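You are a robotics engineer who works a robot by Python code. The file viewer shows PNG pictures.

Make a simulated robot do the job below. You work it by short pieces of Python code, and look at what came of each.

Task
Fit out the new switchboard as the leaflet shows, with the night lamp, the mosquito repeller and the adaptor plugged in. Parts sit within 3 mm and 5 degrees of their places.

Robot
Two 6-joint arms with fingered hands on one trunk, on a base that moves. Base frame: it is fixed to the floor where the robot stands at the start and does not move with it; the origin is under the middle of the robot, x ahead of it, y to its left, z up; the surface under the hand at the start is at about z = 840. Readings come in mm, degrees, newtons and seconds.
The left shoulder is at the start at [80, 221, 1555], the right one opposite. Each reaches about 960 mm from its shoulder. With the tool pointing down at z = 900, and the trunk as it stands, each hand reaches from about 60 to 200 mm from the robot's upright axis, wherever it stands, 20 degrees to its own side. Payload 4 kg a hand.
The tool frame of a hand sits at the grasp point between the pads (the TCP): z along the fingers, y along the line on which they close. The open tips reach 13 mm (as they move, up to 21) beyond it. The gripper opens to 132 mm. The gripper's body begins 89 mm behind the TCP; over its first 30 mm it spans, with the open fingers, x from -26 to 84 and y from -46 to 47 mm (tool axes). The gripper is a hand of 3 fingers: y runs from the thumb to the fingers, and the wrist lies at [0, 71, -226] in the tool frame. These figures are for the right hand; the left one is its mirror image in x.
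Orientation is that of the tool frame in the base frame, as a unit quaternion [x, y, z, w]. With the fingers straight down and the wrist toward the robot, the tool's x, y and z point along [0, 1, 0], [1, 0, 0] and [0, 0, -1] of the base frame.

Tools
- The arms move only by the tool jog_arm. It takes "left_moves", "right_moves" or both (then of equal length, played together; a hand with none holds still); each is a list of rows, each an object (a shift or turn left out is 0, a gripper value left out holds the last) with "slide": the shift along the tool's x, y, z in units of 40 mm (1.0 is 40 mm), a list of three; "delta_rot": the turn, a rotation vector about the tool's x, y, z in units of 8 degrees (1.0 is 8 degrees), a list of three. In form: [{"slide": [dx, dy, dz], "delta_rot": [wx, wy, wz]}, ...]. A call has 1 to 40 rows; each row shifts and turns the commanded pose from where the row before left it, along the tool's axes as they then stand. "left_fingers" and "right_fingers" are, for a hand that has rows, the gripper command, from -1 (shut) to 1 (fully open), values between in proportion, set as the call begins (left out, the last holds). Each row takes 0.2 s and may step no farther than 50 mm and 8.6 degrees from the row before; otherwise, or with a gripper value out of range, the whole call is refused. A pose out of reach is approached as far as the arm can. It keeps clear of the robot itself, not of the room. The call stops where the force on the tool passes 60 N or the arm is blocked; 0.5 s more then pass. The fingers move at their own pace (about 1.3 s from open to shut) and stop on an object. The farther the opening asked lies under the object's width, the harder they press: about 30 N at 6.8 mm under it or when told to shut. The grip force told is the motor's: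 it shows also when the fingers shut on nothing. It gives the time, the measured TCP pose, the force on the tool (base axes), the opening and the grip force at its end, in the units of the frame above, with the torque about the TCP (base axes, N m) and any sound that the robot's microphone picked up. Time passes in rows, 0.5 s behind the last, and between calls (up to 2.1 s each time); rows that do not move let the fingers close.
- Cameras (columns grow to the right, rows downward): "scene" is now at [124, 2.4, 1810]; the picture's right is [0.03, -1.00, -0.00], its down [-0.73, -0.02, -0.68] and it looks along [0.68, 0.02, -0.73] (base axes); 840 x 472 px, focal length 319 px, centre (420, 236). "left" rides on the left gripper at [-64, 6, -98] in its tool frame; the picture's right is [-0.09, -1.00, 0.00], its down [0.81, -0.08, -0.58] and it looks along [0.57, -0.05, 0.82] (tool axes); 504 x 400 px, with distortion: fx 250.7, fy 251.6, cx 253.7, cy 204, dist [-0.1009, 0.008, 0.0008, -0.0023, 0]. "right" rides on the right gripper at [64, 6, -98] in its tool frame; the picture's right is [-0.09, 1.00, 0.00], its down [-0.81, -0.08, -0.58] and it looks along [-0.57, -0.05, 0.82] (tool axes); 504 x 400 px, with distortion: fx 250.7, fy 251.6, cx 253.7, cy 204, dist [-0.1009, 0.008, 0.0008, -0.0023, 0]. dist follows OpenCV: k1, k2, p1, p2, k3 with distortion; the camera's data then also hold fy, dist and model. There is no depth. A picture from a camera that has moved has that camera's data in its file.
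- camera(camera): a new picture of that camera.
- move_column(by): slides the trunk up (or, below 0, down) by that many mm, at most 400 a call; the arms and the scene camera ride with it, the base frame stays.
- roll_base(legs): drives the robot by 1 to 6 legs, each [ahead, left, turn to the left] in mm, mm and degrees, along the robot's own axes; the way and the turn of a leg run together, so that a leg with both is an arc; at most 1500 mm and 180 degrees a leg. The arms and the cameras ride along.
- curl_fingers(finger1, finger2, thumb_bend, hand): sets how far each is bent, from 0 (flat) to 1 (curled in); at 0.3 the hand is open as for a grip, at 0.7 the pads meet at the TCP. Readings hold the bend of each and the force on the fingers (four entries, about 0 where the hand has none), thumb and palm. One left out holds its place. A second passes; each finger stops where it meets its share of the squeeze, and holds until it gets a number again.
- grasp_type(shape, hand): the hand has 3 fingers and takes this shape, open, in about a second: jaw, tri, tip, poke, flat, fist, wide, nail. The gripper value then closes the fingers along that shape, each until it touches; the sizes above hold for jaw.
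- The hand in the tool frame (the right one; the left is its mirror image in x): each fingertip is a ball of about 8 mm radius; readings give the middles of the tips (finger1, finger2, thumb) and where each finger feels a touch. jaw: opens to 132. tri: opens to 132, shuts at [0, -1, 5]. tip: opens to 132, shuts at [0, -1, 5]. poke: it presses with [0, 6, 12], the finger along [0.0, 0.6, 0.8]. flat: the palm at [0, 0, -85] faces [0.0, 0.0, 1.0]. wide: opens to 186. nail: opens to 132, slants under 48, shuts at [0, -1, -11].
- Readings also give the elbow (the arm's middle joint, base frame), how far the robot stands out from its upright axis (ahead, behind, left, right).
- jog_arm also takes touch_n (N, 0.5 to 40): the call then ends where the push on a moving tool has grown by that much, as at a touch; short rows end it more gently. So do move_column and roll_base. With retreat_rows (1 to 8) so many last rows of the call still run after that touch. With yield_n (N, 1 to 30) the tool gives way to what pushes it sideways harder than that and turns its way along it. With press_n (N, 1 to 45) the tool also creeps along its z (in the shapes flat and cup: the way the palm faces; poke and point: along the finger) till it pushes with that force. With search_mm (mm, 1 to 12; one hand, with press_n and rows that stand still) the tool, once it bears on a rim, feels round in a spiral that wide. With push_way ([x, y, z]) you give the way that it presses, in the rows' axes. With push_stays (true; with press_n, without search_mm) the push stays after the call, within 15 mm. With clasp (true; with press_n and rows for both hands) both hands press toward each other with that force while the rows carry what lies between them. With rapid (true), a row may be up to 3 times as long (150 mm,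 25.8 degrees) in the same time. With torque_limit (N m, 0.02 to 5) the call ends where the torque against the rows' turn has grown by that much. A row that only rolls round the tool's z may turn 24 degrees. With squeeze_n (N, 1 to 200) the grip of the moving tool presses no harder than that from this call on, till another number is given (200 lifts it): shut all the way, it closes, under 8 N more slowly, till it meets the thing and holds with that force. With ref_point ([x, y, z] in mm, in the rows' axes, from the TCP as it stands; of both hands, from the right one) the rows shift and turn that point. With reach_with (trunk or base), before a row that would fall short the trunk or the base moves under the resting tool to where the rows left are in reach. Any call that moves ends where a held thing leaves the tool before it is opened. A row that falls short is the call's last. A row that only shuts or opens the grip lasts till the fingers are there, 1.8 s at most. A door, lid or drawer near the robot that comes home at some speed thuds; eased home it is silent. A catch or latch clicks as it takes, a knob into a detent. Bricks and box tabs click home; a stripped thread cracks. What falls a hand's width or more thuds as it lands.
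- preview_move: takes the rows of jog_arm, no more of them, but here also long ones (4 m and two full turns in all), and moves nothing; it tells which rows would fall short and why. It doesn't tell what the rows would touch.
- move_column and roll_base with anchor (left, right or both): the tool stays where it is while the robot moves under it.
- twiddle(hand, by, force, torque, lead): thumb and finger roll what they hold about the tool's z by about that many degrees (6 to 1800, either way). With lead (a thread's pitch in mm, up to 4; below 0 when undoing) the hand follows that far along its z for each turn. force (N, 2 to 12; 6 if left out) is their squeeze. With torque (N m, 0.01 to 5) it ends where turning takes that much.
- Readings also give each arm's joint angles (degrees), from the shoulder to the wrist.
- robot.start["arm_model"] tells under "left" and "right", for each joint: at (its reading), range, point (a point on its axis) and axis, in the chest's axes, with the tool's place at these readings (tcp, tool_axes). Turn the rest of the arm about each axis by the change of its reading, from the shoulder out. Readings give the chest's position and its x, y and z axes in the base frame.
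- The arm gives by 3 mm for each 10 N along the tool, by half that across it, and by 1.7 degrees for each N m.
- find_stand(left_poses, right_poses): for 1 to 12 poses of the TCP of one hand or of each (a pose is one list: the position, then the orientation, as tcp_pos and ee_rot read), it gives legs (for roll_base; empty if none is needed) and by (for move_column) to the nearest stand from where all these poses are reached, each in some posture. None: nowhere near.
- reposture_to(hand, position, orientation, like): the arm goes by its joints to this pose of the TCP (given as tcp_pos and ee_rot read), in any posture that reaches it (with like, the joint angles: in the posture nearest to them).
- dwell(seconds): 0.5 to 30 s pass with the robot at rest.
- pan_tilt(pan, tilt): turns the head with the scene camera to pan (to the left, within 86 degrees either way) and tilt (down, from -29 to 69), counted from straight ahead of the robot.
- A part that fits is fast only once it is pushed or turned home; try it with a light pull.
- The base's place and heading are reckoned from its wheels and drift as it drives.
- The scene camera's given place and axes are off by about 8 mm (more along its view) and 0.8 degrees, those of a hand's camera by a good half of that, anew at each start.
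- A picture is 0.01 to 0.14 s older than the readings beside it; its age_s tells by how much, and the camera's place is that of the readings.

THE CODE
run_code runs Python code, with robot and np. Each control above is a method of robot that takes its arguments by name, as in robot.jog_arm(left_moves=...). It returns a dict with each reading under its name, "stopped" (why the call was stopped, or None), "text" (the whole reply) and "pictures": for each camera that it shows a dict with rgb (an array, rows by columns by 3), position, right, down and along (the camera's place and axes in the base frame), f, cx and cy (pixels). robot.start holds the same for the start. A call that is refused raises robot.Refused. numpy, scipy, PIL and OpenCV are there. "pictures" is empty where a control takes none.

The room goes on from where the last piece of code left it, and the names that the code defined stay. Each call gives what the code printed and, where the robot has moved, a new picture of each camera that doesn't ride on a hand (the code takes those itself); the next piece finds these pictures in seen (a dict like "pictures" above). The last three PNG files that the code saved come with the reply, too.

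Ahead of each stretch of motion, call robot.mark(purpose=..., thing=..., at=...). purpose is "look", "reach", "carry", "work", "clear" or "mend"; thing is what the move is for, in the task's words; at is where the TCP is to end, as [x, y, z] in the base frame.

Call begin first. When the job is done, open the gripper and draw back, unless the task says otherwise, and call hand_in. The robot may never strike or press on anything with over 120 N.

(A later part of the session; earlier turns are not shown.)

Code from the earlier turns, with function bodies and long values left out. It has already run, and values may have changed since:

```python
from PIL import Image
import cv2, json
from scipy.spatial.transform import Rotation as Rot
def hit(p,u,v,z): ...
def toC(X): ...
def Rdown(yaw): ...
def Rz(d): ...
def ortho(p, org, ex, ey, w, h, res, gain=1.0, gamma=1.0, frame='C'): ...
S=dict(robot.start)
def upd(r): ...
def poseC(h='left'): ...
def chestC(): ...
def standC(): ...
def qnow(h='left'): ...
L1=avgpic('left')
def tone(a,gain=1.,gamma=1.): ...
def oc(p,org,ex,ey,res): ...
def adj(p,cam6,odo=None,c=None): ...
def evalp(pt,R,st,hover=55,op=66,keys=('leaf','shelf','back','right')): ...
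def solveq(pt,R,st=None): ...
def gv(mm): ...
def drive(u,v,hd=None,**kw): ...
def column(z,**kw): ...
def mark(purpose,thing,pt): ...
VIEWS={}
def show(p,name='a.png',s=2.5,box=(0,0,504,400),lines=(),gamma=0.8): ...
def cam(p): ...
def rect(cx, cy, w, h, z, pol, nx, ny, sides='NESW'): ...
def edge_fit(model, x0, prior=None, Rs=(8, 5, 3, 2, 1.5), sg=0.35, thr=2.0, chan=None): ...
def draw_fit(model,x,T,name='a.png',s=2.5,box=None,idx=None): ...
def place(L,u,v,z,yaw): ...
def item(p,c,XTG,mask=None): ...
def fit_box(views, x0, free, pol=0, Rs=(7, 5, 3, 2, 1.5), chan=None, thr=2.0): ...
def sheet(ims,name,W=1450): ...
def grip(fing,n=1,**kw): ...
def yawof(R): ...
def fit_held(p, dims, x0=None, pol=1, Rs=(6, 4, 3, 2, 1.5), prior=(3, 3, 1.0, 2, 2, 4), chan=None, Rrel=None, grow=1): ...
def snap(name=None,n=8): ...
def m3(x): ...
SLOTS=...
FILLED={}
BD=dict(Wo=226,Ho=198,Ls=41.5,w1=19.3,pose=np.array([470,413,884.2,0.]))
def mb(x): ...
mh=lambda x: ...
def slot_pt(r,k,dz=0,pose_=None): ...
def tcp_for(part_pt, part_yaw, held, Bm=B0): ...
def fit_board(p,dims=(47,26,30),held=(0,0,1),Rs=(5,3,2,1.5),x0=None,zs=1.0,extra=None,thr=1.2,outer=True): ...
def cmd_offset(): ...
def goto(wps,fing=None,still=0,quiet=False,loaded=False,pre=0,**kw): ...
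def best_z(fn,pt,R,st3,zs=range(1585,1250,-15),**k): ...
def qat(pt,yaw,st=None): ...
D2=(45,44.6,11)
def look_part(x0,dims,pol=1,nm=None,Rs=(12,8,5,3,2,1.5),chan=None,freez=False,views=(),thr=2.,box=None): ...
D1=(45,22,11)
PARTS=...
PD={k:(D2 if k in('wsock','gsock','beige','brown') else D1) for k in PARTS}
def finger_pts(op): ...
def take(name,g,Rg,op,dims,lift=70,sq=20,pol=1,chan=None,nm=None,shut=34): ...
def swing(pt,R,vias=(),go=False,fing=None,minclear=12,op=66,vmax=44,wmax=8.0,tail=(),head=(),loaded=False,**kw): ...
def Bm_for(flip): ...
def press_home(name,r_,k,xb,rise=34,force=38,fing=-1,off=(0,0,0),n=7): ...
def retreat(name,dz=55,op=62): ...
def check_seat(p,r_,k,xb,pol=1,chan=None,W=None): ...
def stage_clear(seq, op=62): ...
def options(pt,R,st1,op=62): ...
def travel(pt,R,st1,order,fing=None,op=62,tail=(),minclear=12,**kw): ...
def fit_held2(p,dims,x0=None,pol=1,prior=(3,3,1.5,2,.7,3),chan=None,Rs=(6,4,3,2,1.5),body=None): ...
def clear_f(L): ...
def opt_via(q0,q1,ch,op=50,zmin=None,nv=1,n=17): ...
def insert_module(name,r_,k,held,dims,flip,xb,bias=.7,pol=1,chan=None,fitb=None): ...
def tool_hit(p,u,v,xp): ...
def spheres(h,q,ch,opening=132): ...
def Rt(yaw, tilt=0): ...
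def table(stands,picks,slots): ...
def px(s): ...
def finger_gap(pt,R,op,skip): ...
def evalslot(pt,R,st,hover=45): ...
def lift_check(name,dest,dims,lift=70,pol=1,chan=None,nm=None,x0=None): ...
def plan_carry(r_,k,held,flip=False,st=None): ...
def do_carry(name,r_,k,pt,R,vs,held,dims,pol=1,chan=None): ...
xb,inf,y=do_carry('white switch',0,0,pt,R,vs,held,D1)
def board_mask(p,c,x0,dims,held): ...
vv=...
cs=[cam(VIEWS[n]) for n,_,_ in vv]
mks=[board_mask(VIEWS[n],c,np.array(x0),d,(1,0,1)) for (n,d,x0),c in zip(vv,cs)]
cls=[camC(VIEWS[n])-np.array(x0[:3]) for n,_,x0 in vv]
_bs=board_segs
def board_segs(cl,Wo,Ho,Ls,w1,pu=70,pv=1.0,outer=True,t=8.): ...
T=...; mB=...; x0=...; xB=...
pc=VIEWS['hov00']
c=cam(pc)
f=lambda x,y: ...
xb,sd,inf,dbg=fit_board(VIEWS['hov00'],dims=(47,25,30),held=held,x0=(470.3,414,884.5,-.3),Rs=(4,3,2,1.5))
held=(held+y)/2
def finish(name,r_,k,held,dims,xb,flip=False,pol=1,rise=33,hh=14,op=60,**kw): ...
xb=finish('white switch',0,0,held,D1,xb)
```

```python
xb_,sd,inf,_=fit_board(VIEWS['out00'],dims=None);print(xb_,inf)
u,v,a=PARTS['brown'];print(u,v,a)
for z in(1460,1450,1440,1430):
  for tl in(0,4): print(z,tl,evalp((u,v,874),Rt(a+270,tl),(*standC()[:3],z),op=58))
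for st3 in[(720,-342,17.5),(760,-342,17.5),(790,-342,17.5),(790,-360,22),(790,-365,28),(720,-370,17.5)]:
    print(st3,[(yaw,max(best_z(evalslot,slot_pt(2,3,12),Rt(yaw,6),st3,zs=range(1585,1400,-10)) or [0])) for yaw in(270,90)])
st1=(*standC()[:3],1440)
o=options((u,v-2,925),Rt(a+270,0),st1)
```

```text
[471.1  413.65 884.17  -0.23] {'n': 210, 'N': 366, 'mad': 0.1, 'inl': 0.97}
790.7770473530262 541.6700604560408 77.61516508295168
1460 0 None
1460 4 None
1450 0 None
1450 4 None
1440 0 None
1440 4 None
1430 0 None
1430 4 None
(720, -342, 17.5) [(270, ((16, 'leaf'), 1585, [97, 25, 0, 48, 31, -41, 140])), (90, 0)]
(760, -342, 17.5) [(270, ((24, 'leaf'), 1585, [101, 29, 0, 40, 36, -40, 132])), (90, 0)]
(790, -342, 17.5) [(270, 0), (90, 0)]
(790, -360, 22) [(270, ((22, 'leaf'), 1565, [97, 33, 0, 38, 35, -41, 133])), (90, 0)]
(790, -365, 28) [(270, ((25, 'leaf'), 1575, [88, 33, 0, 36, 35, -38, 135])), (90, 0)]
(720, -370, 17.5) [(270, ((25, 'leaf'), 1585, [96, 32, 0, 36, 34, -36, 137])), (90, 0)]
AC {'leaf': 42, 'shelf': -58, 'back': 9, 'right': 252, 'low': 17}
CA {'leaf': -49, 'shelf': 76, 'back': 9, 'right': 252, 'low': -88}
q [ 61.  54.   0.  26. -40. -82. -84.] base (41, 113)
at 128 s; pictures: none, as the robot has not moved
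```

```python
PARTS['brown']=(791.5,538.5,77.3);u,v,a=PARTS['brown']
for z in(1450,1440,1430):
  for tl in(8,10): print(z,tl,evalp((u,v,874),Rt(a+270,tl),(*standC()[:3],z),op=58))
st0=standC();st1=np.r_[st0[:3],1435];Rb=Rt(a+270,8)
hov=np.array([u,v,874.])-Rb[:,2]*50
for mid in[(785,470,935),(785,500,930),(780,440,940)]:
    qm=solveq(mid,Rb,st1);print(mid,qm.round(0),stage_clear([(qnow(),st0),(qm,st0),(qm,st1),(solveq(hov,Rb,st1),st1)]))
print(hov)
```

```text
1450 8 ((31, 'back'), [61, 47, 0, 27, -42, -72, -75])
1450 10 ((33, 'back'), [61, 44, 0, 34, -42, -73, -76])
1440 8 ((31, 'back'), [61, 46, 0, 32, -42, -74, -77])
1440 10 ((33, 'back'), [61, 43, 0, 37, -42, -75, -77])
1430 8 ((31, 'back'), [61, 44, 0, 36, -41, -77, -79])
1430 10 ((33, 'back'), [61, 42, 0, 41, -41, -76, -79])
(785, 470, 935) [ 60.  28.   0.  74. -40. -93. -93.] {'leaf': 42, 'shelf': 47, 'back': 37, 'right': 260, 'low': 14}
(785, 500, 930) [ 60.  34.   0.  64. -40. -90. -90.] {'leaf': 42, 'shelf': 52, 'back': 37, 'right': 260, 'low': 14}
(780, 440, 940) [ 60.  23.   0.  83. -40. -96. -95.] {'leaf': 42, 'shelf': 42, 'back': 37, 'right': 260, 'low': 14}
[789.97 531.71 923.51]
at 128 s; pictures: none, as the robot has not moved
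```

```python
o=options(hov,Rb,st1)
if min(o['AC'].values())>=14:
    mark('reach','fan regulator',(u,v,874))
    travel(hov,Rb,st1,'AC',fing=gv(58))
    xx,p=look_part((u,v,873.3,a),D2,pol=0,nm='H5',freez=True);show(p,'b.png',2)
    for nm,x0_,pol in(('H5',xx[:4],0),('H3',(836.4,446.4,873.5,20.1),0),('H2',(989.8,63.6,874,56.3),1)):
        x_,sd,inf,dbg=fit_box([VIEWS[nm]],np.r_[x0_[0],x0_[1],873.5,x0_[3],45,45,11],[0,1,3,4,5],pol,Rs=(3,2,1.5));print(nm,x_,sd,inf)
```

```text
AC {'leaf': 42, 'shelf': 19, 'back': 37, 'right': 260, 'low': 14}
CA {'leaf': -48, 'shelf': 118, 'back': 37, 'right': 260, 'low': -93}
q [ 61.  40.   0.  51. -40. -85. -87.] base (41, 113)
({'leaf': (49, 5), 'shelf': (17, 1), 'counter': (103, 6), 'back': (30, 4), 'right': (275, 3)}, 961, 5)
t 132.0 stop None pC [ 791.86  529.4  1072.5 ] q [60.4, 38.2, 0.0, 55.5, -39.8, -86.4, -87.6] F [0.5, 1.2, -0.1] T [-0.01, -0.01, 0.0] open 58.0 grip 0.1 stand [ 714.2  -349.1    17.19 1584.3 ]
t 134.3 stop None pC [791.79 529.33 922.7 ] q [60.4, 38.3, 0.0, 55.6, -39.8, -86.5, -87.7] F [-0.7, -0.5, -0.6] T [-0.02, -0.01, 0.02] open 58.0 grip 0.0 stand [ 714.2  -349.1    17.19 1434.1 ]
part [789.6  541.26 873.2   77.61] [0.04 0.1  0.17 0.13] {'n': 118, 'N': 118, 'mad': 0.16, 'inl': 0.96}
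H5 [789.58 541.08 873.5   77.6   44.94  44.47  11.  ] [0.04 0.05 0.13 0.1  0.07] {'n': 116, 'N': 116, 'mad': 0.16, 'inl': 0.96}
H3 [836.36 446.49 873.5   20.11  45.23  44.31  11.  ] [0.04 0.04 0.12 0.07 0.08] {'n': 115, 'N': 118, 'mad': 0.1, 'inl': 0.99}
H2 [990.01  63.55 873.5   56.32  45.21  44.66  11.  ] [0.04 0.03 0.11 0.06 0.08] {'n': 118, 'N': 118, 'mad': 0.09, 'inl': 1.0}
at 134 s; pictures: scene, a.png, b.png
```

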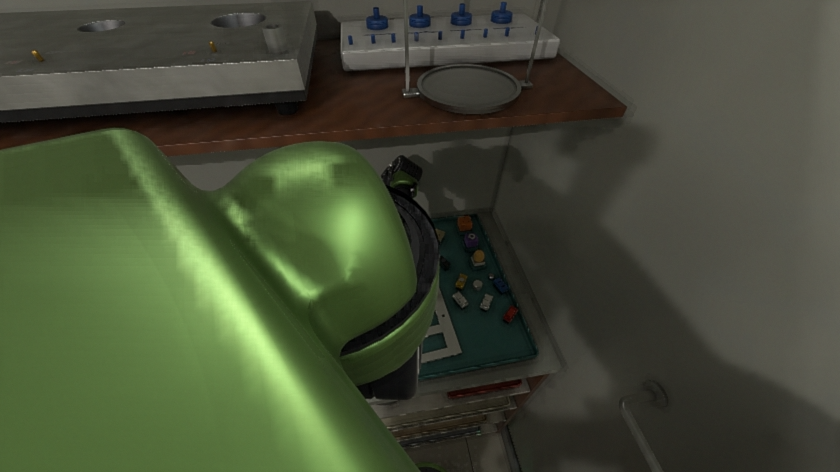

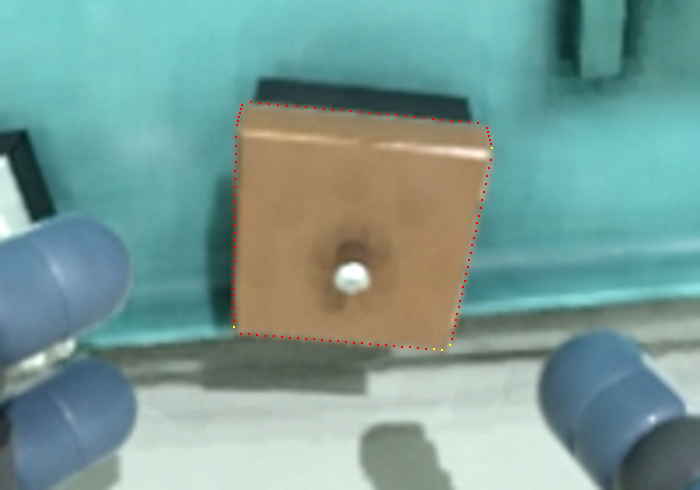

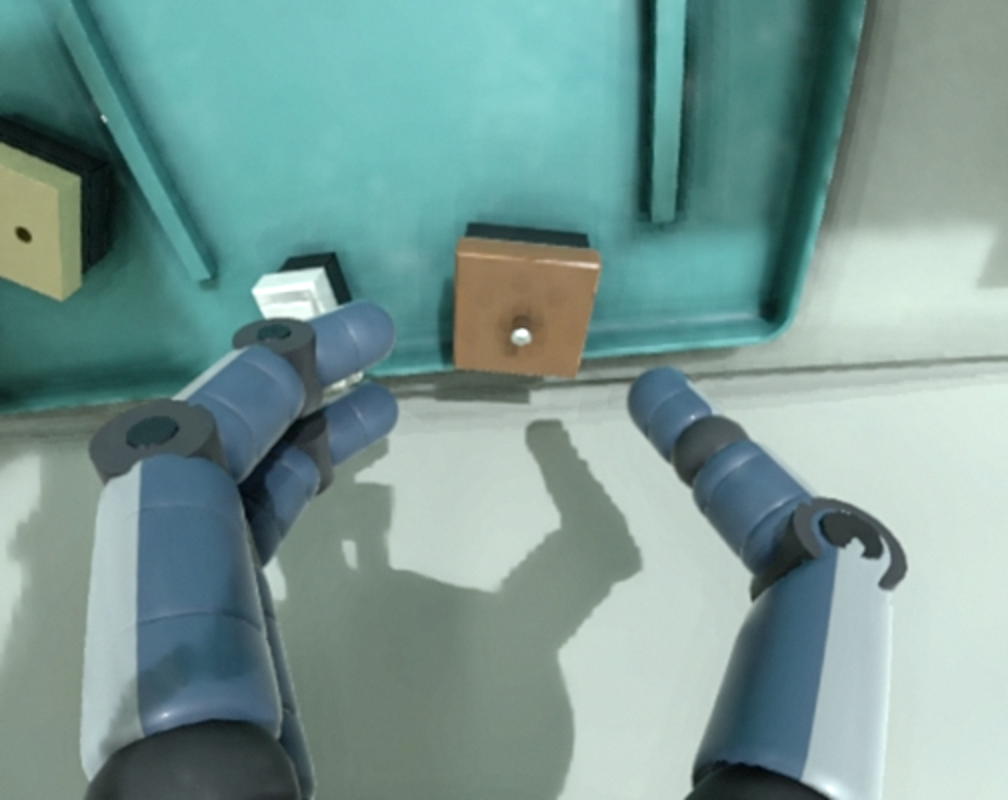

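```python
def enh(a,lo=2,hi=98):
    a=a.astype(float);l,h=np.percentile(a,[lo,hi]);return Image.fromarray((np.clip((a-l)/(h-l),0,1)*255).astype(np.uint8))
pb=snap('H5b',n=24);M=Rz(xx[3]);ims=[]
for p_ in(pb,VIEWS['L4'],VIEWS['H1']):
    a_=ortho(cam(p_),np.array([xx[0],xx[1],873.3])+M@[-21,21,0],M[:,0],-M[:,1],42,42,.1,1.5,1)
    ims.append(enh(np.repeat(a_[...,:1],3,2),3,92))
e=np.array([0,242-79,1087-840.]);e/=np.linalg.norm(e)
f=oc(L1,(0,0,0),(1,0,0),(0,1,0),1)
for L_,bx in((L1,(30,90,85,135)),(L1,(12,185,45,215))):
    ims.append(Image.fromarray(tone(L_['rgb'],1.5,.8)).crop(bx).resize(((bx[2]-bx[0])*9,(bx[3]-bx[1])*9),Image.BICUBIC))
sheet(ims,'a.png')
```

```text
at 134 s; pictures: a.png
```

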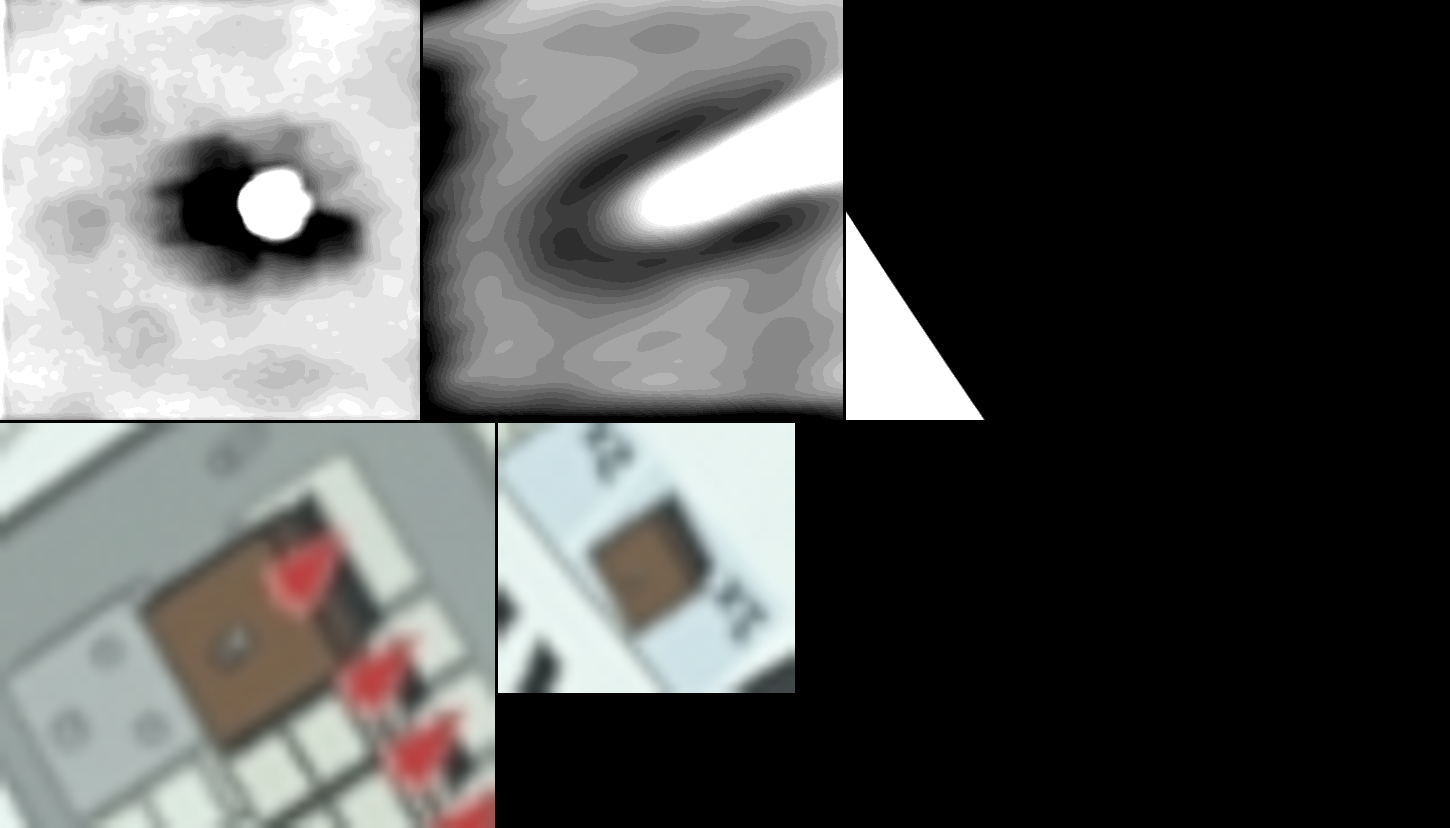

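```python
g=np.array([xx[0],xx[1],874.3]);Rg=Rt(xx[3]+270,8)
g=g+Rg@[0,0,4.5]-[0,0,0];g[2]=874.3;g[:2]=xx[:2]-(Rg@[0,0,4.5])[:2]
print(g,finger_gap(g,Rg,58,'brown'),evalp(g,Rg,standC(),op=58))
sd_pt=np.array([808,440,874.3]);Rsd=Rt(18,8)
print(evalp(sd_pt,Rsd,standC(),op=58),evalp(sd_pt,Rdown(288),standC(),op=58),finger_gap(sd_pt,Rsd,60,'brown'))
mark('reach','fan regulator',g)
goto([(g-Rg[:,2]*24,Rg,1),(g-Rg[:,2]*12,Rg,1),(g-Rg[:,2]*4,Rg,1),(g,Rg,1)],fing=gv(58))
snap(n=3);print('at',poseC()[0]-g)
grip(gv(34),1,squeeze_n=20);assert S['left_opening']>36
p,R=poseC();zg=snap(n=3) and poseC()[0][2];p,R=poseC()
mark('carry','fan regulator',sd_pt)
Rsd=Rz(30)@R;sd_pt[2]=zg
goto([(p+[0,-2,9],R,1),(p+[3,-20,16],Rz(6)@R,1),(sd_pt+[-2,18,16],Rz(26)@R,3),(sd_pt+[0,0,8],Rsd,1),(sd_pt+[0,0,3],Rsd,1)])
goto([(sd_pt+[0,0,-3],Rsd,2)],touch_n=2.5)
pc=snap();show(pc,'a.png',2,(100,60,420,300))
```

```text
[789.47 540.65 874.3 ] [(12.0, 'sw5'), (91.1, 'beige')] ((29, 'back'), [61, 46, 0, 34, -42, -75, -78])
None ((83, 'back'), [60, 19, 0, 79, -21, -63, -146]) [(43.8, 'sw5'), (61.5, 'green')]
t 135.4 stop None pC [790.91 539.7  871.7 ] q [60.6, 42.9, 0.0, 38.5, -41.5, -77.1, -79.8] F [0.3, 0.0, -0.4] T [0.03, -0.02, -0.01] open 58.0 grip 0.1 stand [ 714.13 -349.17   17.19 1434.4 ]
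at [-0.93 -0.36 -1.55]
t 136.5 stop None pC [790.91 539.56 871.8 ] q [60.6, 42.9, 0.0, 38.7, -41.5, -77.1, -79.8] F [0.4, -0.2, 0.3] T [0.0, 0.0, -0.02] open 40.0 grip 20.4 stand [ 714.2  -349.1    17.19 1434.4 ]
  tips [[-12.8, 27.4, 5.0], [11.9, 27.5, 5.7], [-0.8, -27.4, 3.2]] ff [9.4, 9.4, 0.0, 0.0, 18.8, 0.0]
t 138.5 stop None pC [809.95 440.53 874.8 ] q [56.0, 30.2, 0.0, 61.2, -38.1, -106.8, -59.3] F [-0.8, -0.8, -0.2] T [0.0, -0.01, 0.01] open 40.0 grip 19.9 stand [ 714.2  -349.1    17.19 1434.4 ]
t 139.8 stop stopped in row 2 (left hand): the force on the tool changed by as much as was asked; the commanded pose now lies on the row's line, as far along as the tool got pC [809.18 439.01 872.5 ] q [55.9, 30.4, 0.0, 60.3, -38.5, -106.8, -59.3] F [0.6, 0.1, -0.4] T [0.03, -0.02, 0.01] open 40.0 grip 20.2 stand [ 714.2  -349.1    17.29 1434.4 ]
  >> stopped in row 2 (left hand): the force on the tool changed by as much as was asked; the commanded pose now lies on the row's line, as far along as the tool got
at 140 s; pictures: scene, a.png
```

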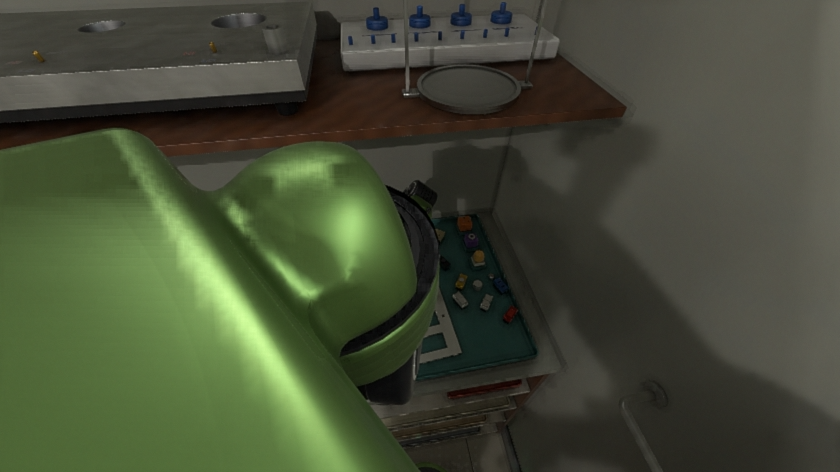

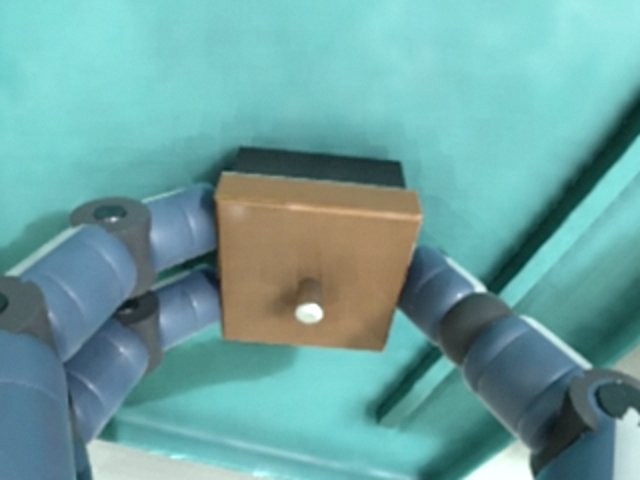

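```python
p,R=poseC();ctr=p+R@[0,0,4.5];ctr[2]=873.3;yw=yawof(R)
Rn=Rdown(yw-90);mark('reach','fan regulator',ctr)
hp=np.r_[ctr[:2],900]
rv=Rot.from_matrix(R.T@Rn).as_rotvec()
goto([(p,R,1),(p+[0,0,14],R,1),(hp+[0,0,-3],R@Rot.from_rotvec(rv*.06).as_matrix(),1),(hp,R@Rot.from_rotvec(rv*.96).as_matrix(),10),(hp,Rn,1)],fing=gv(60))
xx,p_=look_part((ctr[0],ctr[1],873.3,yw+90),D2,pol=0,nm='H6',freez=True)
for st3 in[(600,-338,17.5),(640,-338,17.5),(680,-338,17.5)]:
    print(st3,[max(best_z(evalslot,slot_pt(1,k,12),Rdown(0),st3,zs=range(1585,1400,-10)) or [0])[:2] for k in(4,3,2,1)])
```

```text
t 144.4 stop None pC [806.82 440.23 899.8 ] q [60.3, 17.5, 0.0, 85.3, -20.3, -67.5, -148.4] F [0.1, 0.1, 0.0] T [-0.01, -0.02, 0.01] open 59.7 grip 0.1 stand [ 714.2  -349.1    17.29 1433.6 ]
part [808.99 441.86 871.87 107.32] [0.07 0.04 0.14 0.12] {'n': 118, 'N': 118, 'mad': 0.12, 'inl': 0.88}
(600, -338, 17.5) [((39, 'leaf'), 1545), ((41, 'leaf'), 1585), ((24, 'leaf'), 1585), ((15, 'leaf'), 1585)]
(640, -338, 17.5) [((35, 'leaf'), 1535), ((37, 'leaf'), 1575), ((28, 'leaf'), 1585), ((18, 'leaf'), 1585)]
(680, -338, 17.5) [((34, 'leaf'), 1525), ((35, 'leaf'), 1565), ((34, 'leaf'), 1585), ((22, 'leaf'), 1585)]
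at 144 s; pictures: scene, a.png
```

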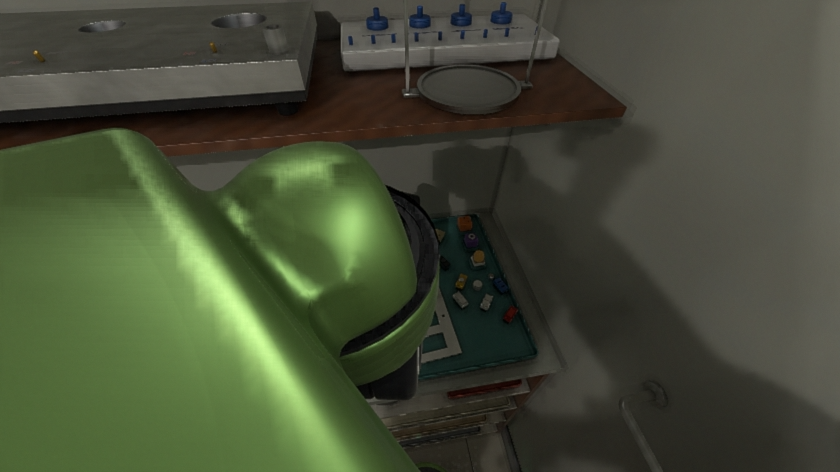

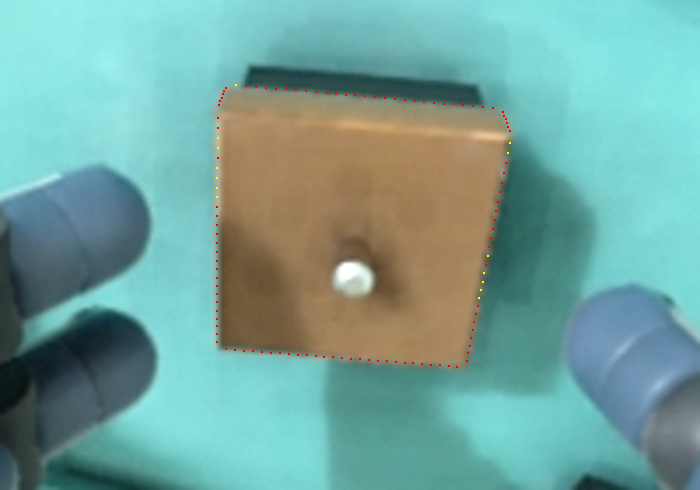

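```python
x_,sd,inf,dbg=fit_box([VIEWS['H6']],np.r_[xx[0],xx[1],872.8,xx[3],45,45,11],[0,1,3,4,5],0,Rs=(3,2,1.5));print(x_,inf)
g=np.array([x_[0],x_[1],873.6]);Rg=Rdown(x_[3]+180)
mark('reach','fan regulator',g)
goto([(g+[0,0,13],Rg,1),(g+[0,0,4],Rg,1),(g,Rg,1)],quiet=True);snap(n=3);print('at',poseC()[0]-g)
grip(gv(34),1,squeeze_n=20);assert S['left_opening']>36
mark('carry','fan regulator',slot_pt(1,4,12))
column(1520);del PARTS['brown']
p2=snap('G7');held,sd,inf,dbg=fit_held2(p2,D2,pol=0);print('held',held,sd,inf);draw_fit(*dbg,'a.png',s=3,box=(160,115,350,250))
drive(678,-340,17.5)
print(evalslot(slot_pt(1,4,12),Rdown(0),standC()))
pt,R,vs=plan_carry(1,4,held)
```

```text
[808.53 441.68 872.8  107.3   44.63  44.29  11.  ] {'n': 116, 'N': 116, 'mad': 0.14, 'inl': 0.93}
at [-0.   -1.71  1.04]
t 146.4 stop None pC [809.56 437.72 873.3 ] q [60.1, 17.4, 0.0, 81.1, -21.0, -64.1, -146.8] F [0.8, -1.4, 0.0] T [-0.01, -0.04, 0.01] open 42.4 grip 19.8 stand [ 714.2  -349.1    17.19 1433.6 ]
  tips [[-12.1, 29.4, 5.1], [12.2, 29.2, 5.6], [0.1, -26.7, 2.7]] ff [9.1, 9.1, 0.0, 0.1, 18.2, 0.0]
t 148.1 stop None pC [810.79 438.59 960.2 ] q [60.0, 17.5, 0.0, 80.9, -21.1, -64.0, -146.6] F [0.3, 0.0, -1.1] T [0.0, 0.01, -0.02] open 41.2 grip 19.8 stand [ 714.13 -349.17   17.19 1521.3 ]
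held [ 0.11  0.13  0.99  1.52 -0.17 -0.1 ] [0.05 0.04 0.09 0.2  0.14 0.11] {'n': 155, 'N': 195, 'mad': 0.12, 'inl': 0.97}
t 149.8 stop None pC [771.24 447.9  959.9 ] q [60.0, 17.4, 0.0, 81.2, -20.9, -64.2, -146.7] F [0.1, -0.3, -0.1] T [0.02, -0.04, 0.0] open 41.2 grip 19.8 stand [ 678.   -337.23   17.69 1520.8 ]
((28, 'leaf'), [87, 37, 0, 38, -42, -70, -91])
({'leaf': (34, 2), 'shelf': (101, 0), 'counter': (94, 6), 'back': (46, 6), 'right': (323, 3)}, 951, 20)
11 [[769, 446, 963], [720, 472, 976], [668, 488, 983], [616, 494, 983], [564, 490, 977], [513, 479, 966]] every row is in reach
at 150 s; pictures: scene, a.png
```

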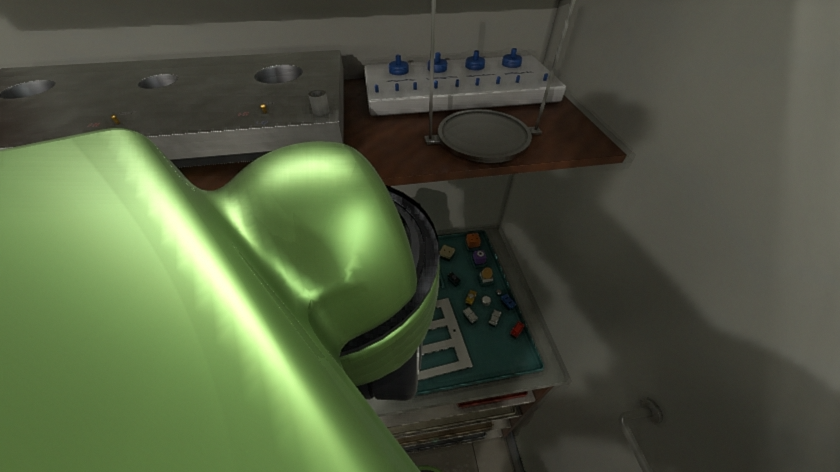

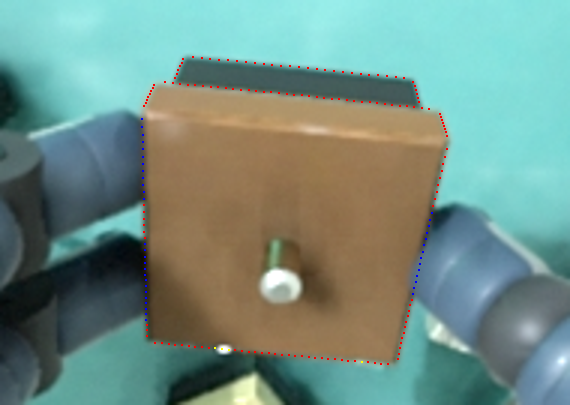

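```python
xb,inf,y=do_carry('fan regulator',1,4,pt,R,vs,held,D2,pol=0)
```

```text
({'leaf': (34, 2), 'shelf': (101, 0), 'counter': (94, 6), 'back': (46, 6), 'right': (323, 3)}, 951, 20)
t 152.6 stop None pC [468.84 458.21 931.1 ] q [87.9, 33.8, 0.0, 50.7, -37.9, -75.6, -99.1] F [0.0, -0.3, -0.5] T [0.02, 0.01, -0.04] open 41.3 grip 19.3 stand [ 678.15 -337.24   17.69 1520.9 ]
board [470.82 413.69 883.86  -0.4 ] [0.15 0.11 0.05 0.04] {'n': 155, 'N': 318, 'mad': 0.14, 'inl': 0.99}
held [-0.01 -1.01  0.59  0.7  -0.75 -0.31] {'n': 116, 'N': 158, 'mad': 0.22, 'inl': 0.92}
at 153 s; pictures: scene, b.png
```

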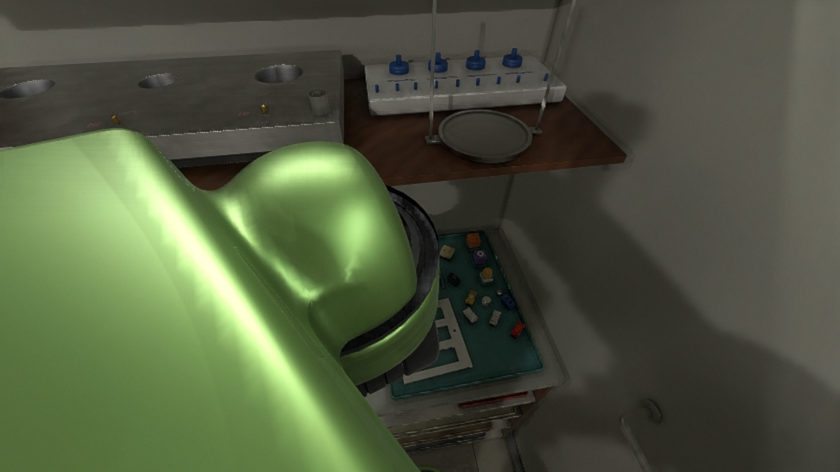

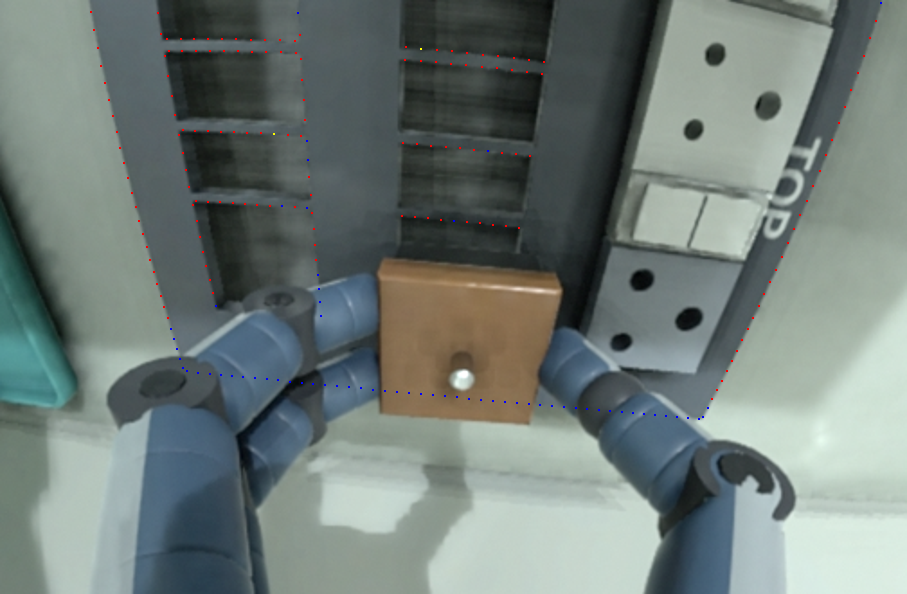

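```python
def held_shift(p0,p1,box=(222,160,290,225)):
    a=p0['rgb'][box[1]:box[3],box[0]:box[2]].mean(-1).astype(np.float32);b=p1['rgb'][box[1]-5:box[3]+5,box[0]-5:box[2]+5].mean(-1).astype(np.float32)
    r=cv2.matchTemplate(cv2.resize(b,None,fx=4,fy=4,interpolation=cv2.INTER_CUBIC),cv2.resize(a,None,fx=4,fy=4,interpolation=cv2.INTER_CUBIC),cv2.TM_CCOEFF_NORMED)
    _,m,_,l=cv2.minMaxLoc(r);return (np.array(l)-20)/4,round(m,2)
print(held_shift(VIEWS['G7'],VIEWS['hov']))
ch_=[1,0,-1]
for n in('G7','hov'):
    y_,sd,inf,dbg=fit_held(VIEWS[n],D2,held,pol=1,chan=ch_,prior=(2,2,.5,.5,.5,2));print(n,y_,inf)
    if n=='G7': ims=draw_fit(*dbg,None,s=4,box=(175,125,335,250))
ims+=draw_fit(*dbg,None,s=4,box=(175,125,335,250));sheet(ims,'a.png')
```

```text
(array([5., 1.]), 0.82)
G7 [ 0.49  0.21  1.19  1.64 -0.9  -0.22] {'n': 117, 'N': 158, 'mad': 0.12, 'inl': 0.99}
hov [ 0.68 -1.08  1.24  0.41 -1.27 -0.29] {'n': 116, 'N': 158, 'mad': 0.15, 'inl': 0.89}
at 153 s; pictures: a.png
```

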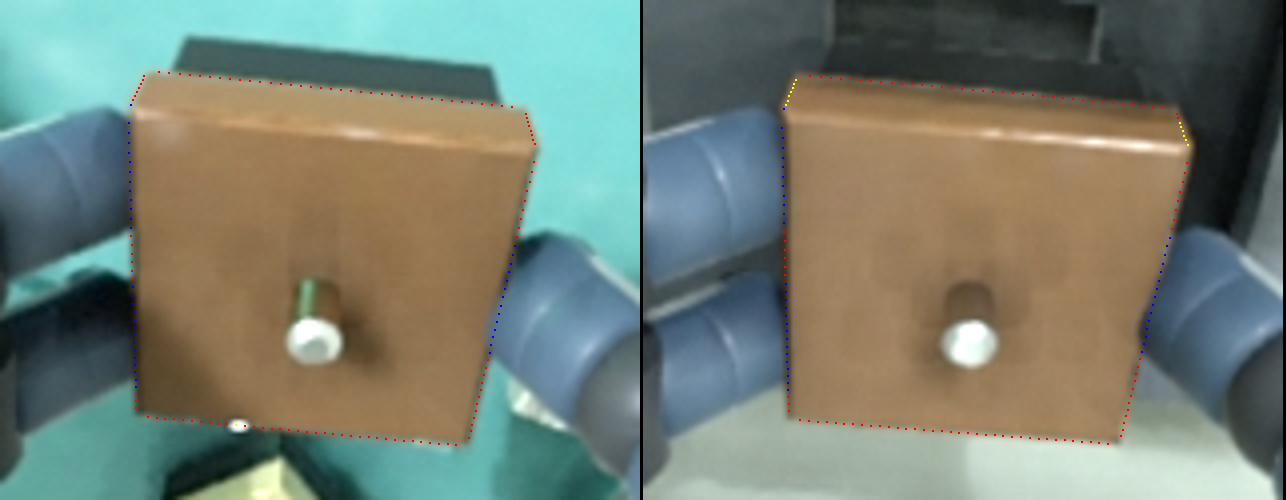

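```python
def insert_module(name,r_,k,held,dims,flip,xb,bias=.7,pol=1,chan=None):
    held=held.copy();h=held.copy();h[0]-=bias;yawp=180 if flip else 0;md=(47,dims[1]+3,30)
    away=1.0*(((r_,k-1) in FILLED)-((r_,k+1) in FILLED))
    pt,R=tcp_for(slot_pt(r_,k,28+3.5,xb)+[0,away,0],xb[3]+yawp,h);p,_=poseC()
    mark('carry',name,pt-[0,0,15])
    r=goto([(np.r_[pt[:2],p[2]-1.5],R,1),(pt,R,3)],quiet=True,touch_n=5)
    assert not r['stopped'],r['stopped']
    pc=snap('pre');xb,sd,inf,dbg=fit_board(pc,dims=md,held=held,x0=xb,Rs=(4,3,2,1.5));print('board',xb,inf)
    assert inf['inl']>.85 and inf['n']>50
    y,sd,inf2,_=fit_held(pc,dims,held,pol=pol,chan=chan,prior=(1,1,.2,.3,.2,1),Rs=(3,2,1.5));print('held change',y-held,inf2)
    if inf2['inl']>.85 and np.abs(y-held)[:3].max()<1.6:
        held[[1,3]]=y[[1,3]];held[[0,5]]=(held[[0,5]]+y[[0,5]])/2;h=held.copy();h[0]-=bias
    pt,R=tcp_for(slot_pt(r_,k,28+2.5,xb),xb[3]+yawp,h);err=poseC()[0]-pt;print('err',err,'yawerr',round((yawof(poseC()[1])-yawof(R)+180)%360-180,2))
    r=goto([(pt,R,1),(pt,R,1),(pt-[0,0,4],R,2),(pt-[0,0,16],R,3)],touch_n=6,quiet=True)
    pc=snap('in');xb2,sd,inf,dbg=fit_board(pc,dims=md,held=held,x0=xb,Rs=(4,3,2,1.5))
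    d=poseC()[0]+poseC()[1]@held[:3]-slot_pt(r_,k,11,xb2);print('touch' if r['stopped'] else 'no touch',S['left_wrist_force'],'part-seat',d,inf)
    show(pc,'a.png',2.2,(150,100,360,260),gamma=.6)
    return xb2,d
def finish(name,r_,k,held,dims,xb,flip=False,pol=1,chan=None,hh=14,op=60,**kw):
    xb,d=insert_module(name,r_,k,held,dims,flip,xb,pol=pol,chan=chan)
    assert d[2]<7.5,'not in the slot'
    ok=press_home(name,r_,k,xb,rise=d[2]+min(hh,15)+17.5,**kw)
    assert ok,'no snap'
    retreat(name,op=op);FILLED[(r_,k)]=hh
    pc=snap('out%d%d'%(r_,k));show(pc,'c.png',1.8,(100,30,420,300));return xb
held=np.array([.35,-1.05,1.0,.5,-.8,-.3])
xb,d=insert_module('fan regulator',1,4,held,D2,False,xb,pol=1,chan=[1,0,-1])
if d[2]<7.5:
    ok=press_home('fan regulator',1,4,xb,rise=d[2]+11+17.5,fing=gv(17));print(ok)
```

```text
board [471.02 412.56 883.27  -0.16] {'n': 140, 'N': 318, 'mad': 0.09, 'inl': 0.99}
held change [ 0.2   0.09  0.12 -0.17 -0.12  0.13] {'n': 119, 'N': 158, 'mad': 0.14, 'inl': 0.94}
err [ 0.33 -0.54  1.74] yawerr -0.08
no touch [-1.3, 0.8, -0.4] part-seat [0.19 0.42 3.54] {'n': 150, 'N': 318, 'mad': 0.11, 'inl': 0.99}
risen to 31.7509947578759
t 160.5 stop None pC [470.23 459.22 909.3 ] q [86.7, 37.2, 0.0, 39.7, -41.7, -70.7, -92.3] F [-3.3, -9.4, 39.3] T [-0.19, -0.01, 0.04] open 15.9 grip 0.1 stand [ 678.21 -337.31   17.69 1521.1 ]
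  >> heard: snap
  tips [[-12.1, 14.4, 3.6], [11.9, 14.6, 3.8], [0.1, -15.5, 3.0]] [10.7, 13.2, 0.1, 0.0, 15.6, 0.1] tcp above frame 25.7509947578759
True
at 160 s; pictures: scene, a.png
```

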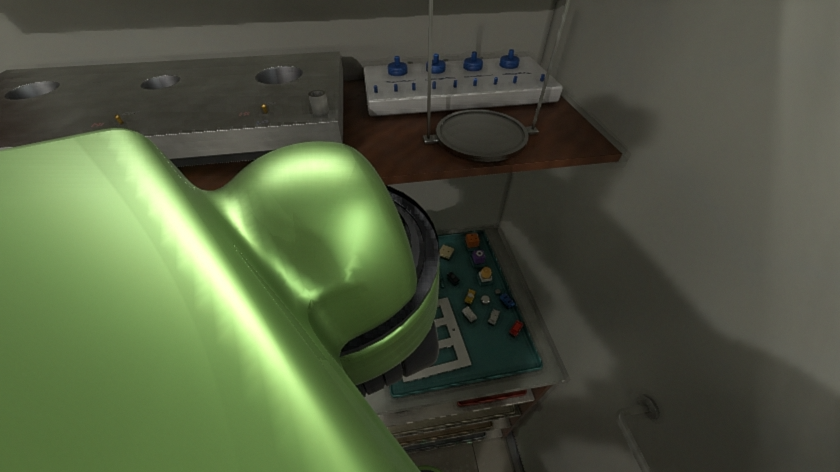

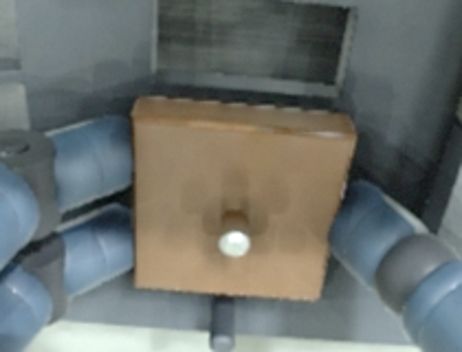

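```python
retreat('fan regulator',op=58);FILLED[(1,4)]=24
pc=snap('out14');show(pc,'c.png',1.8,(100,30,420,300))
def reach(name,key,yaw,tilt=0,op=58,pol=1,chan=None,z=None,nm=None):
    u,v,a=PARTS[key];mark('reach',name,(u,v,874))
    if z is not None and z>standC()[3]+4: column(z)
    R=Rt(yaw,tilt);hov=np.array([u,v,874.])-R[:,2]*51
    vs=opt_via(qnow(),solveq(hov,R),chestC(),op,zmin=922)
    swing(hov,R,vias=vs,op=op,go=True,fing=gv(op))
    xx,p=look_part((u,v,873.3,a),PD[key],pol=pol,chan=chan,nm=nm or 'H'+key,freez=True);return xx
print([evalslot(slot_pt(1,3,12),Rdown(0),(*standC()[:3],z)) for z in(1560,1565,1570)])
xx=reach('white switch','sw2',292.5,z=1563)
```

```text
cmd offset [  2.54  -0.57 -20.46]
t 161.8 stop None pC [467.97 461.36 964.7 ] q [87.0, 33.1, 0.0, 57.3, -39.3, -80.8, -101.6] F [0.1, -0.1, 0.4] T [0.03, 0.0, -0.01] open 58.0 grip 0.0 stand [ 678.21 -337.31   17.69 1520.7 ]
[((29, 'leaf'), [87, 32, 0, 40, -42, -67, -90]), ((34, 'leaf'), [87, 33, 0, 38, -43, -66, -89]), ((39, 'leaf'), [87, 34, 0, 36, -43, -65, -88])]
t 162.8 stop None pC [ 468.12  461.35 1007.3 ] q [87.1, 33.2, 0.0, 56.7, -39.3, -80.5, -101.4] F [-0.4, 0.5, -0.1] T [0.01, -0.04, 0.0] open 57.9 grip 0.0 stand [ 678.15 -337.24   17.69 1562.7 ]
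({'leaf': (59, 2), 'shelf': (75, 1), 'counter': (69, 6), 'back': (75, 3), 'right': (129, 3)}, 927, 20)
t 166.9 stop None pC [965.4  214.19 925.7 ] q [21.9, 2.1, 0.0, 87.9, -38.7, -79.3, -102.9] F [0.6, -0.4, 0.1] T [0.01, -0.01, -0.02] open 58.1 grip 0.2 stand [ 678.15 -337.24   17.69 1562.3 ]
part [964.83 215.89 872.51 111.9 ] [0.1  0.07 0.25 0.18] {'n': 92, 'N': 92, 'mad': 0.18, 'inl': 1.0}
at 167 s; pictures: scene, c.png, a.png
```

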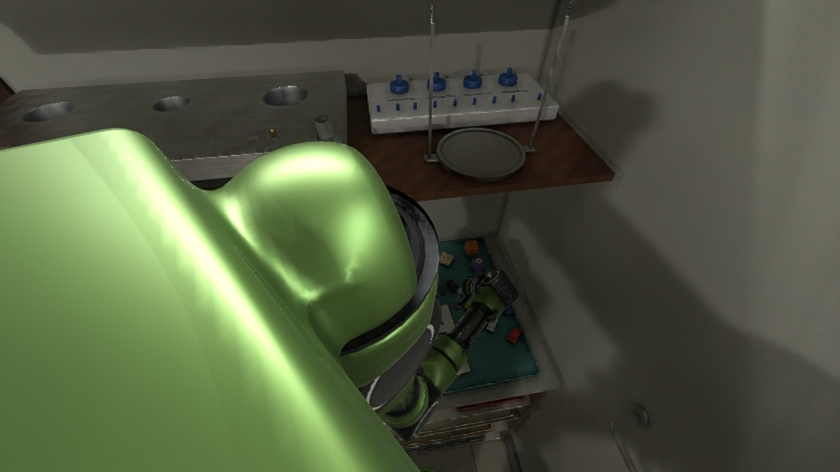

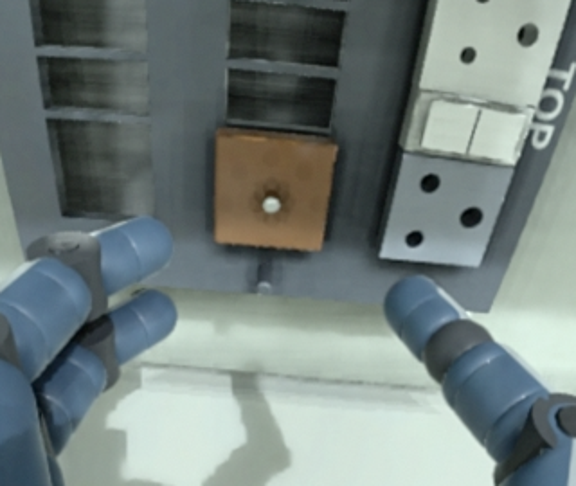

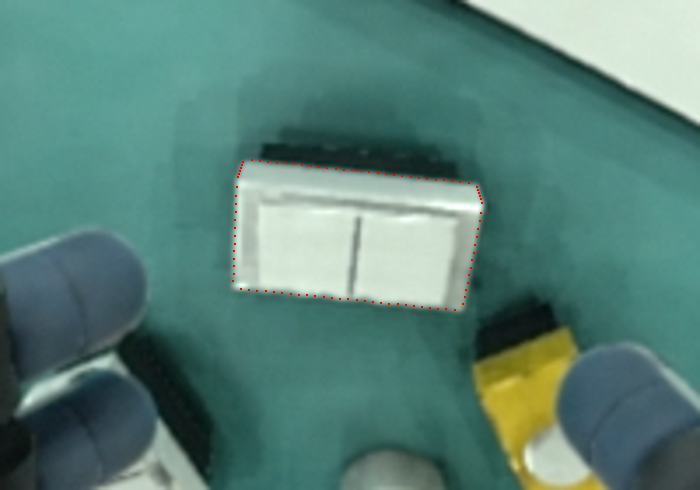

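```python
def pick(name,key,xx,yaw_add=180,tilt=0,op=58,dest=None,pol=1,chan=None,lift=72):
    Rg=Rt(xx[3]+yaw_add,tilt);g=np.array([xx[0],xx[1],(xx[2]+873.3)/2+1.1]);g[:2]-=(Rg@[0,0,4.5])[:2]
    PARTS[key]=tuple(xx[[0,1,3]]);fg=finger_gap(g,Rg,op,key);print('gap',fg);assert fg[0][0]>1.5
    mark('reach',name,g)
    goto([(g-Rg[:,2]*24,Rg,1),(g-Rg[:,2]*11,Rg,1),(g-Rg[:,2]*3,Rg,1),(g,Rg,1)],fing=gv(op),quiet=True)
    snap(n=3);print('at',poseC()[0]-g)
    r=upd(robot.jog_arm(left_moves=[dict(slide=[0,0,0])],left_fingers=gv(34),squeeze_n=20));print('open',S['left_opening'],S['left_finger forces']);assert S['left_opening']>37
    held,_=lift_check(name,dest,PD[key],pol=pol,chan=chan,nm='G'+key,lift=lift,x0=[.7,-.3,0,0,-tilt,0]);del PARTS[key];return held
held=pick('white switch','sw2',xx,dest=slot_pt(1,3,12))
pt,R,vs=plan_carry(1,3,held)
xb,inf,y=do_carry('white switch',1,3,pt,R,vs,held,D1)
```

```text
gap [(8.9, 'yellow'), (16.4, 'sw3')]
at [0.6  1.68 2.15]
open 41.3 [9.3, 9.0, 0.0, 0.1, 18.3, 0.0]
held [ 0.32 -0.24  1.12 -0.14  0.37  1.08] [0.1  0.07 0.16 0.32 0.17 0.21] {'n': 107, 'N': 159, 'mad': 0.08, 'inl': 0.98} open 41.3
({'leaf': (39, 2), 'shelf': (103, 1), 'counter': (84, 6), 'back': (105, 3), 'right': (125, 3)}, 942, 19)
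15 [[963, 215, 948], [903, 283, 945], [829, 340, 943], [745, 382, 942], [654, 411, 943], [558, 426, 946]] every row is in reach
({'leaf': (39, 2), 'shelf': (103, 1), 'counter': (84, 6), 'back': (105, 3), 'right': (125, 3)}, 942, 19)
t 173.8 stop None pC [469.25 424.65 932.5 ] q [87.8, 29.1, 0.0, 51.2, -40.9, -73.4, -95.3] F [-0.4, -0.2, 0.4] T [0.01, 0.02, -0.04] open 40.9 grip 19.3 stand [ 678.15 -337.24   17.69 1563.5 ]
board [469.45 413.07 884.04  -0.28] [0.15 0.1  0.05 0.04] {'n': 159, 'N': 288, 'mad': 0.11, 'inl': 1.0}
held [ 0.56 -0.35  1.27 -0.16  0.34  1.16] {'n': 88, 'N': 122, 'mad': 0.1, 'inl': 0.95}
at 174 s; pictures: scene, a.png, b.png
```

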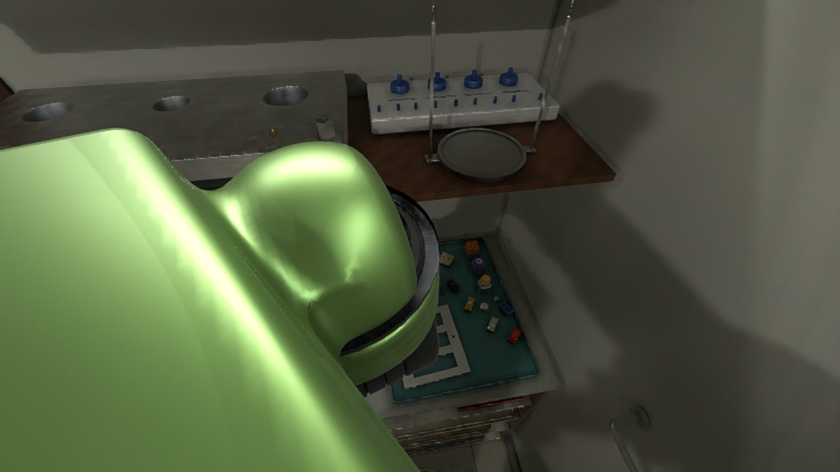

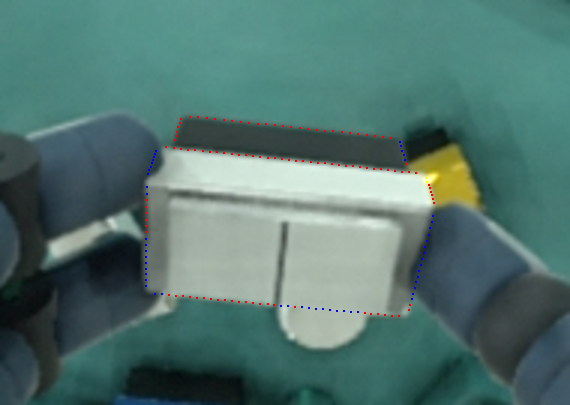

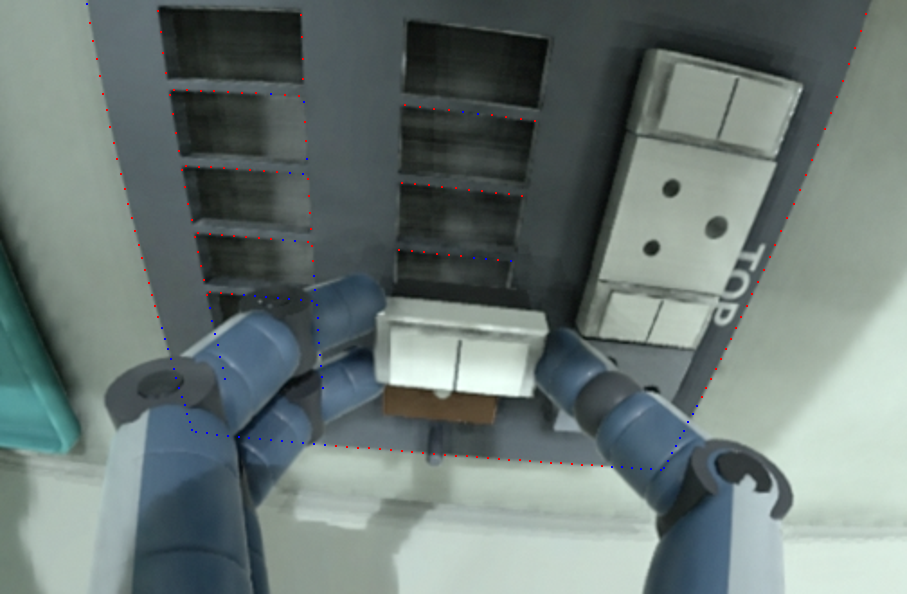

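```python
held=(held+y)/2
xb=finish('white switch',1,3,held,D1,xb,fing=gv(8),op=58)
```

```text
board [471.22 412.34 884.03  -0.26] {'n': 134, 'N': 288, 'mad': 0.11, 'inl': 0.99}
held change [-0.02 -0.26 -0.   -0.06  0.01 -0.17] {'n': 87, 'N': 122, 'mad': 0.09, 'inl': 1.0}
err [ 0.43 -0.32  0.96] yawerr 0.37
no touch [-1.1, 0.2, 3.9] part-seat [0.56 0.68 5.14] {'n': 124, 'N': 288, 'mad': 0.13, 'inl': 0.99}
risen to 35.4613447881643
t 182.0 stop None pC [470.59 426.44 911.  ] q [87.9, 32.9, 0.0, 40.1, -42.2, -67.1, -91.1] F [-1.4, -9.3, 40.7] T [-0.14, 0.23, 0.02] open 7.1 grip 0.1 stand [ 678.21 -337.31   17.69 1562.7 ]
  >> heard: snap
  tips [[-11.6, 8.0, 2.1], [11.2, 12.0, 4.9], [0.3, -8.5, 2.1]] [14.4, 0.2, 0.1, 0.0, 26.3, 0.0] tcp above frame 26.861344788164274
cmd offset [  0.32  -1.86 -20.3 ]
t 183.2 stop None pC [467.74 427.75 969.3 ] q [88.2, 27.8, 0.0, 59.6, -38.9, -77.9, -101.1] F [-0.7, -0.8, 0.2] T [0.01, 0.01, 0.0] open 58.4 grip 0.1 stand [ 678.21 -337.45   17.69 1563.7 ]
at 183 s; pictures: scene, a.png, c.png
```

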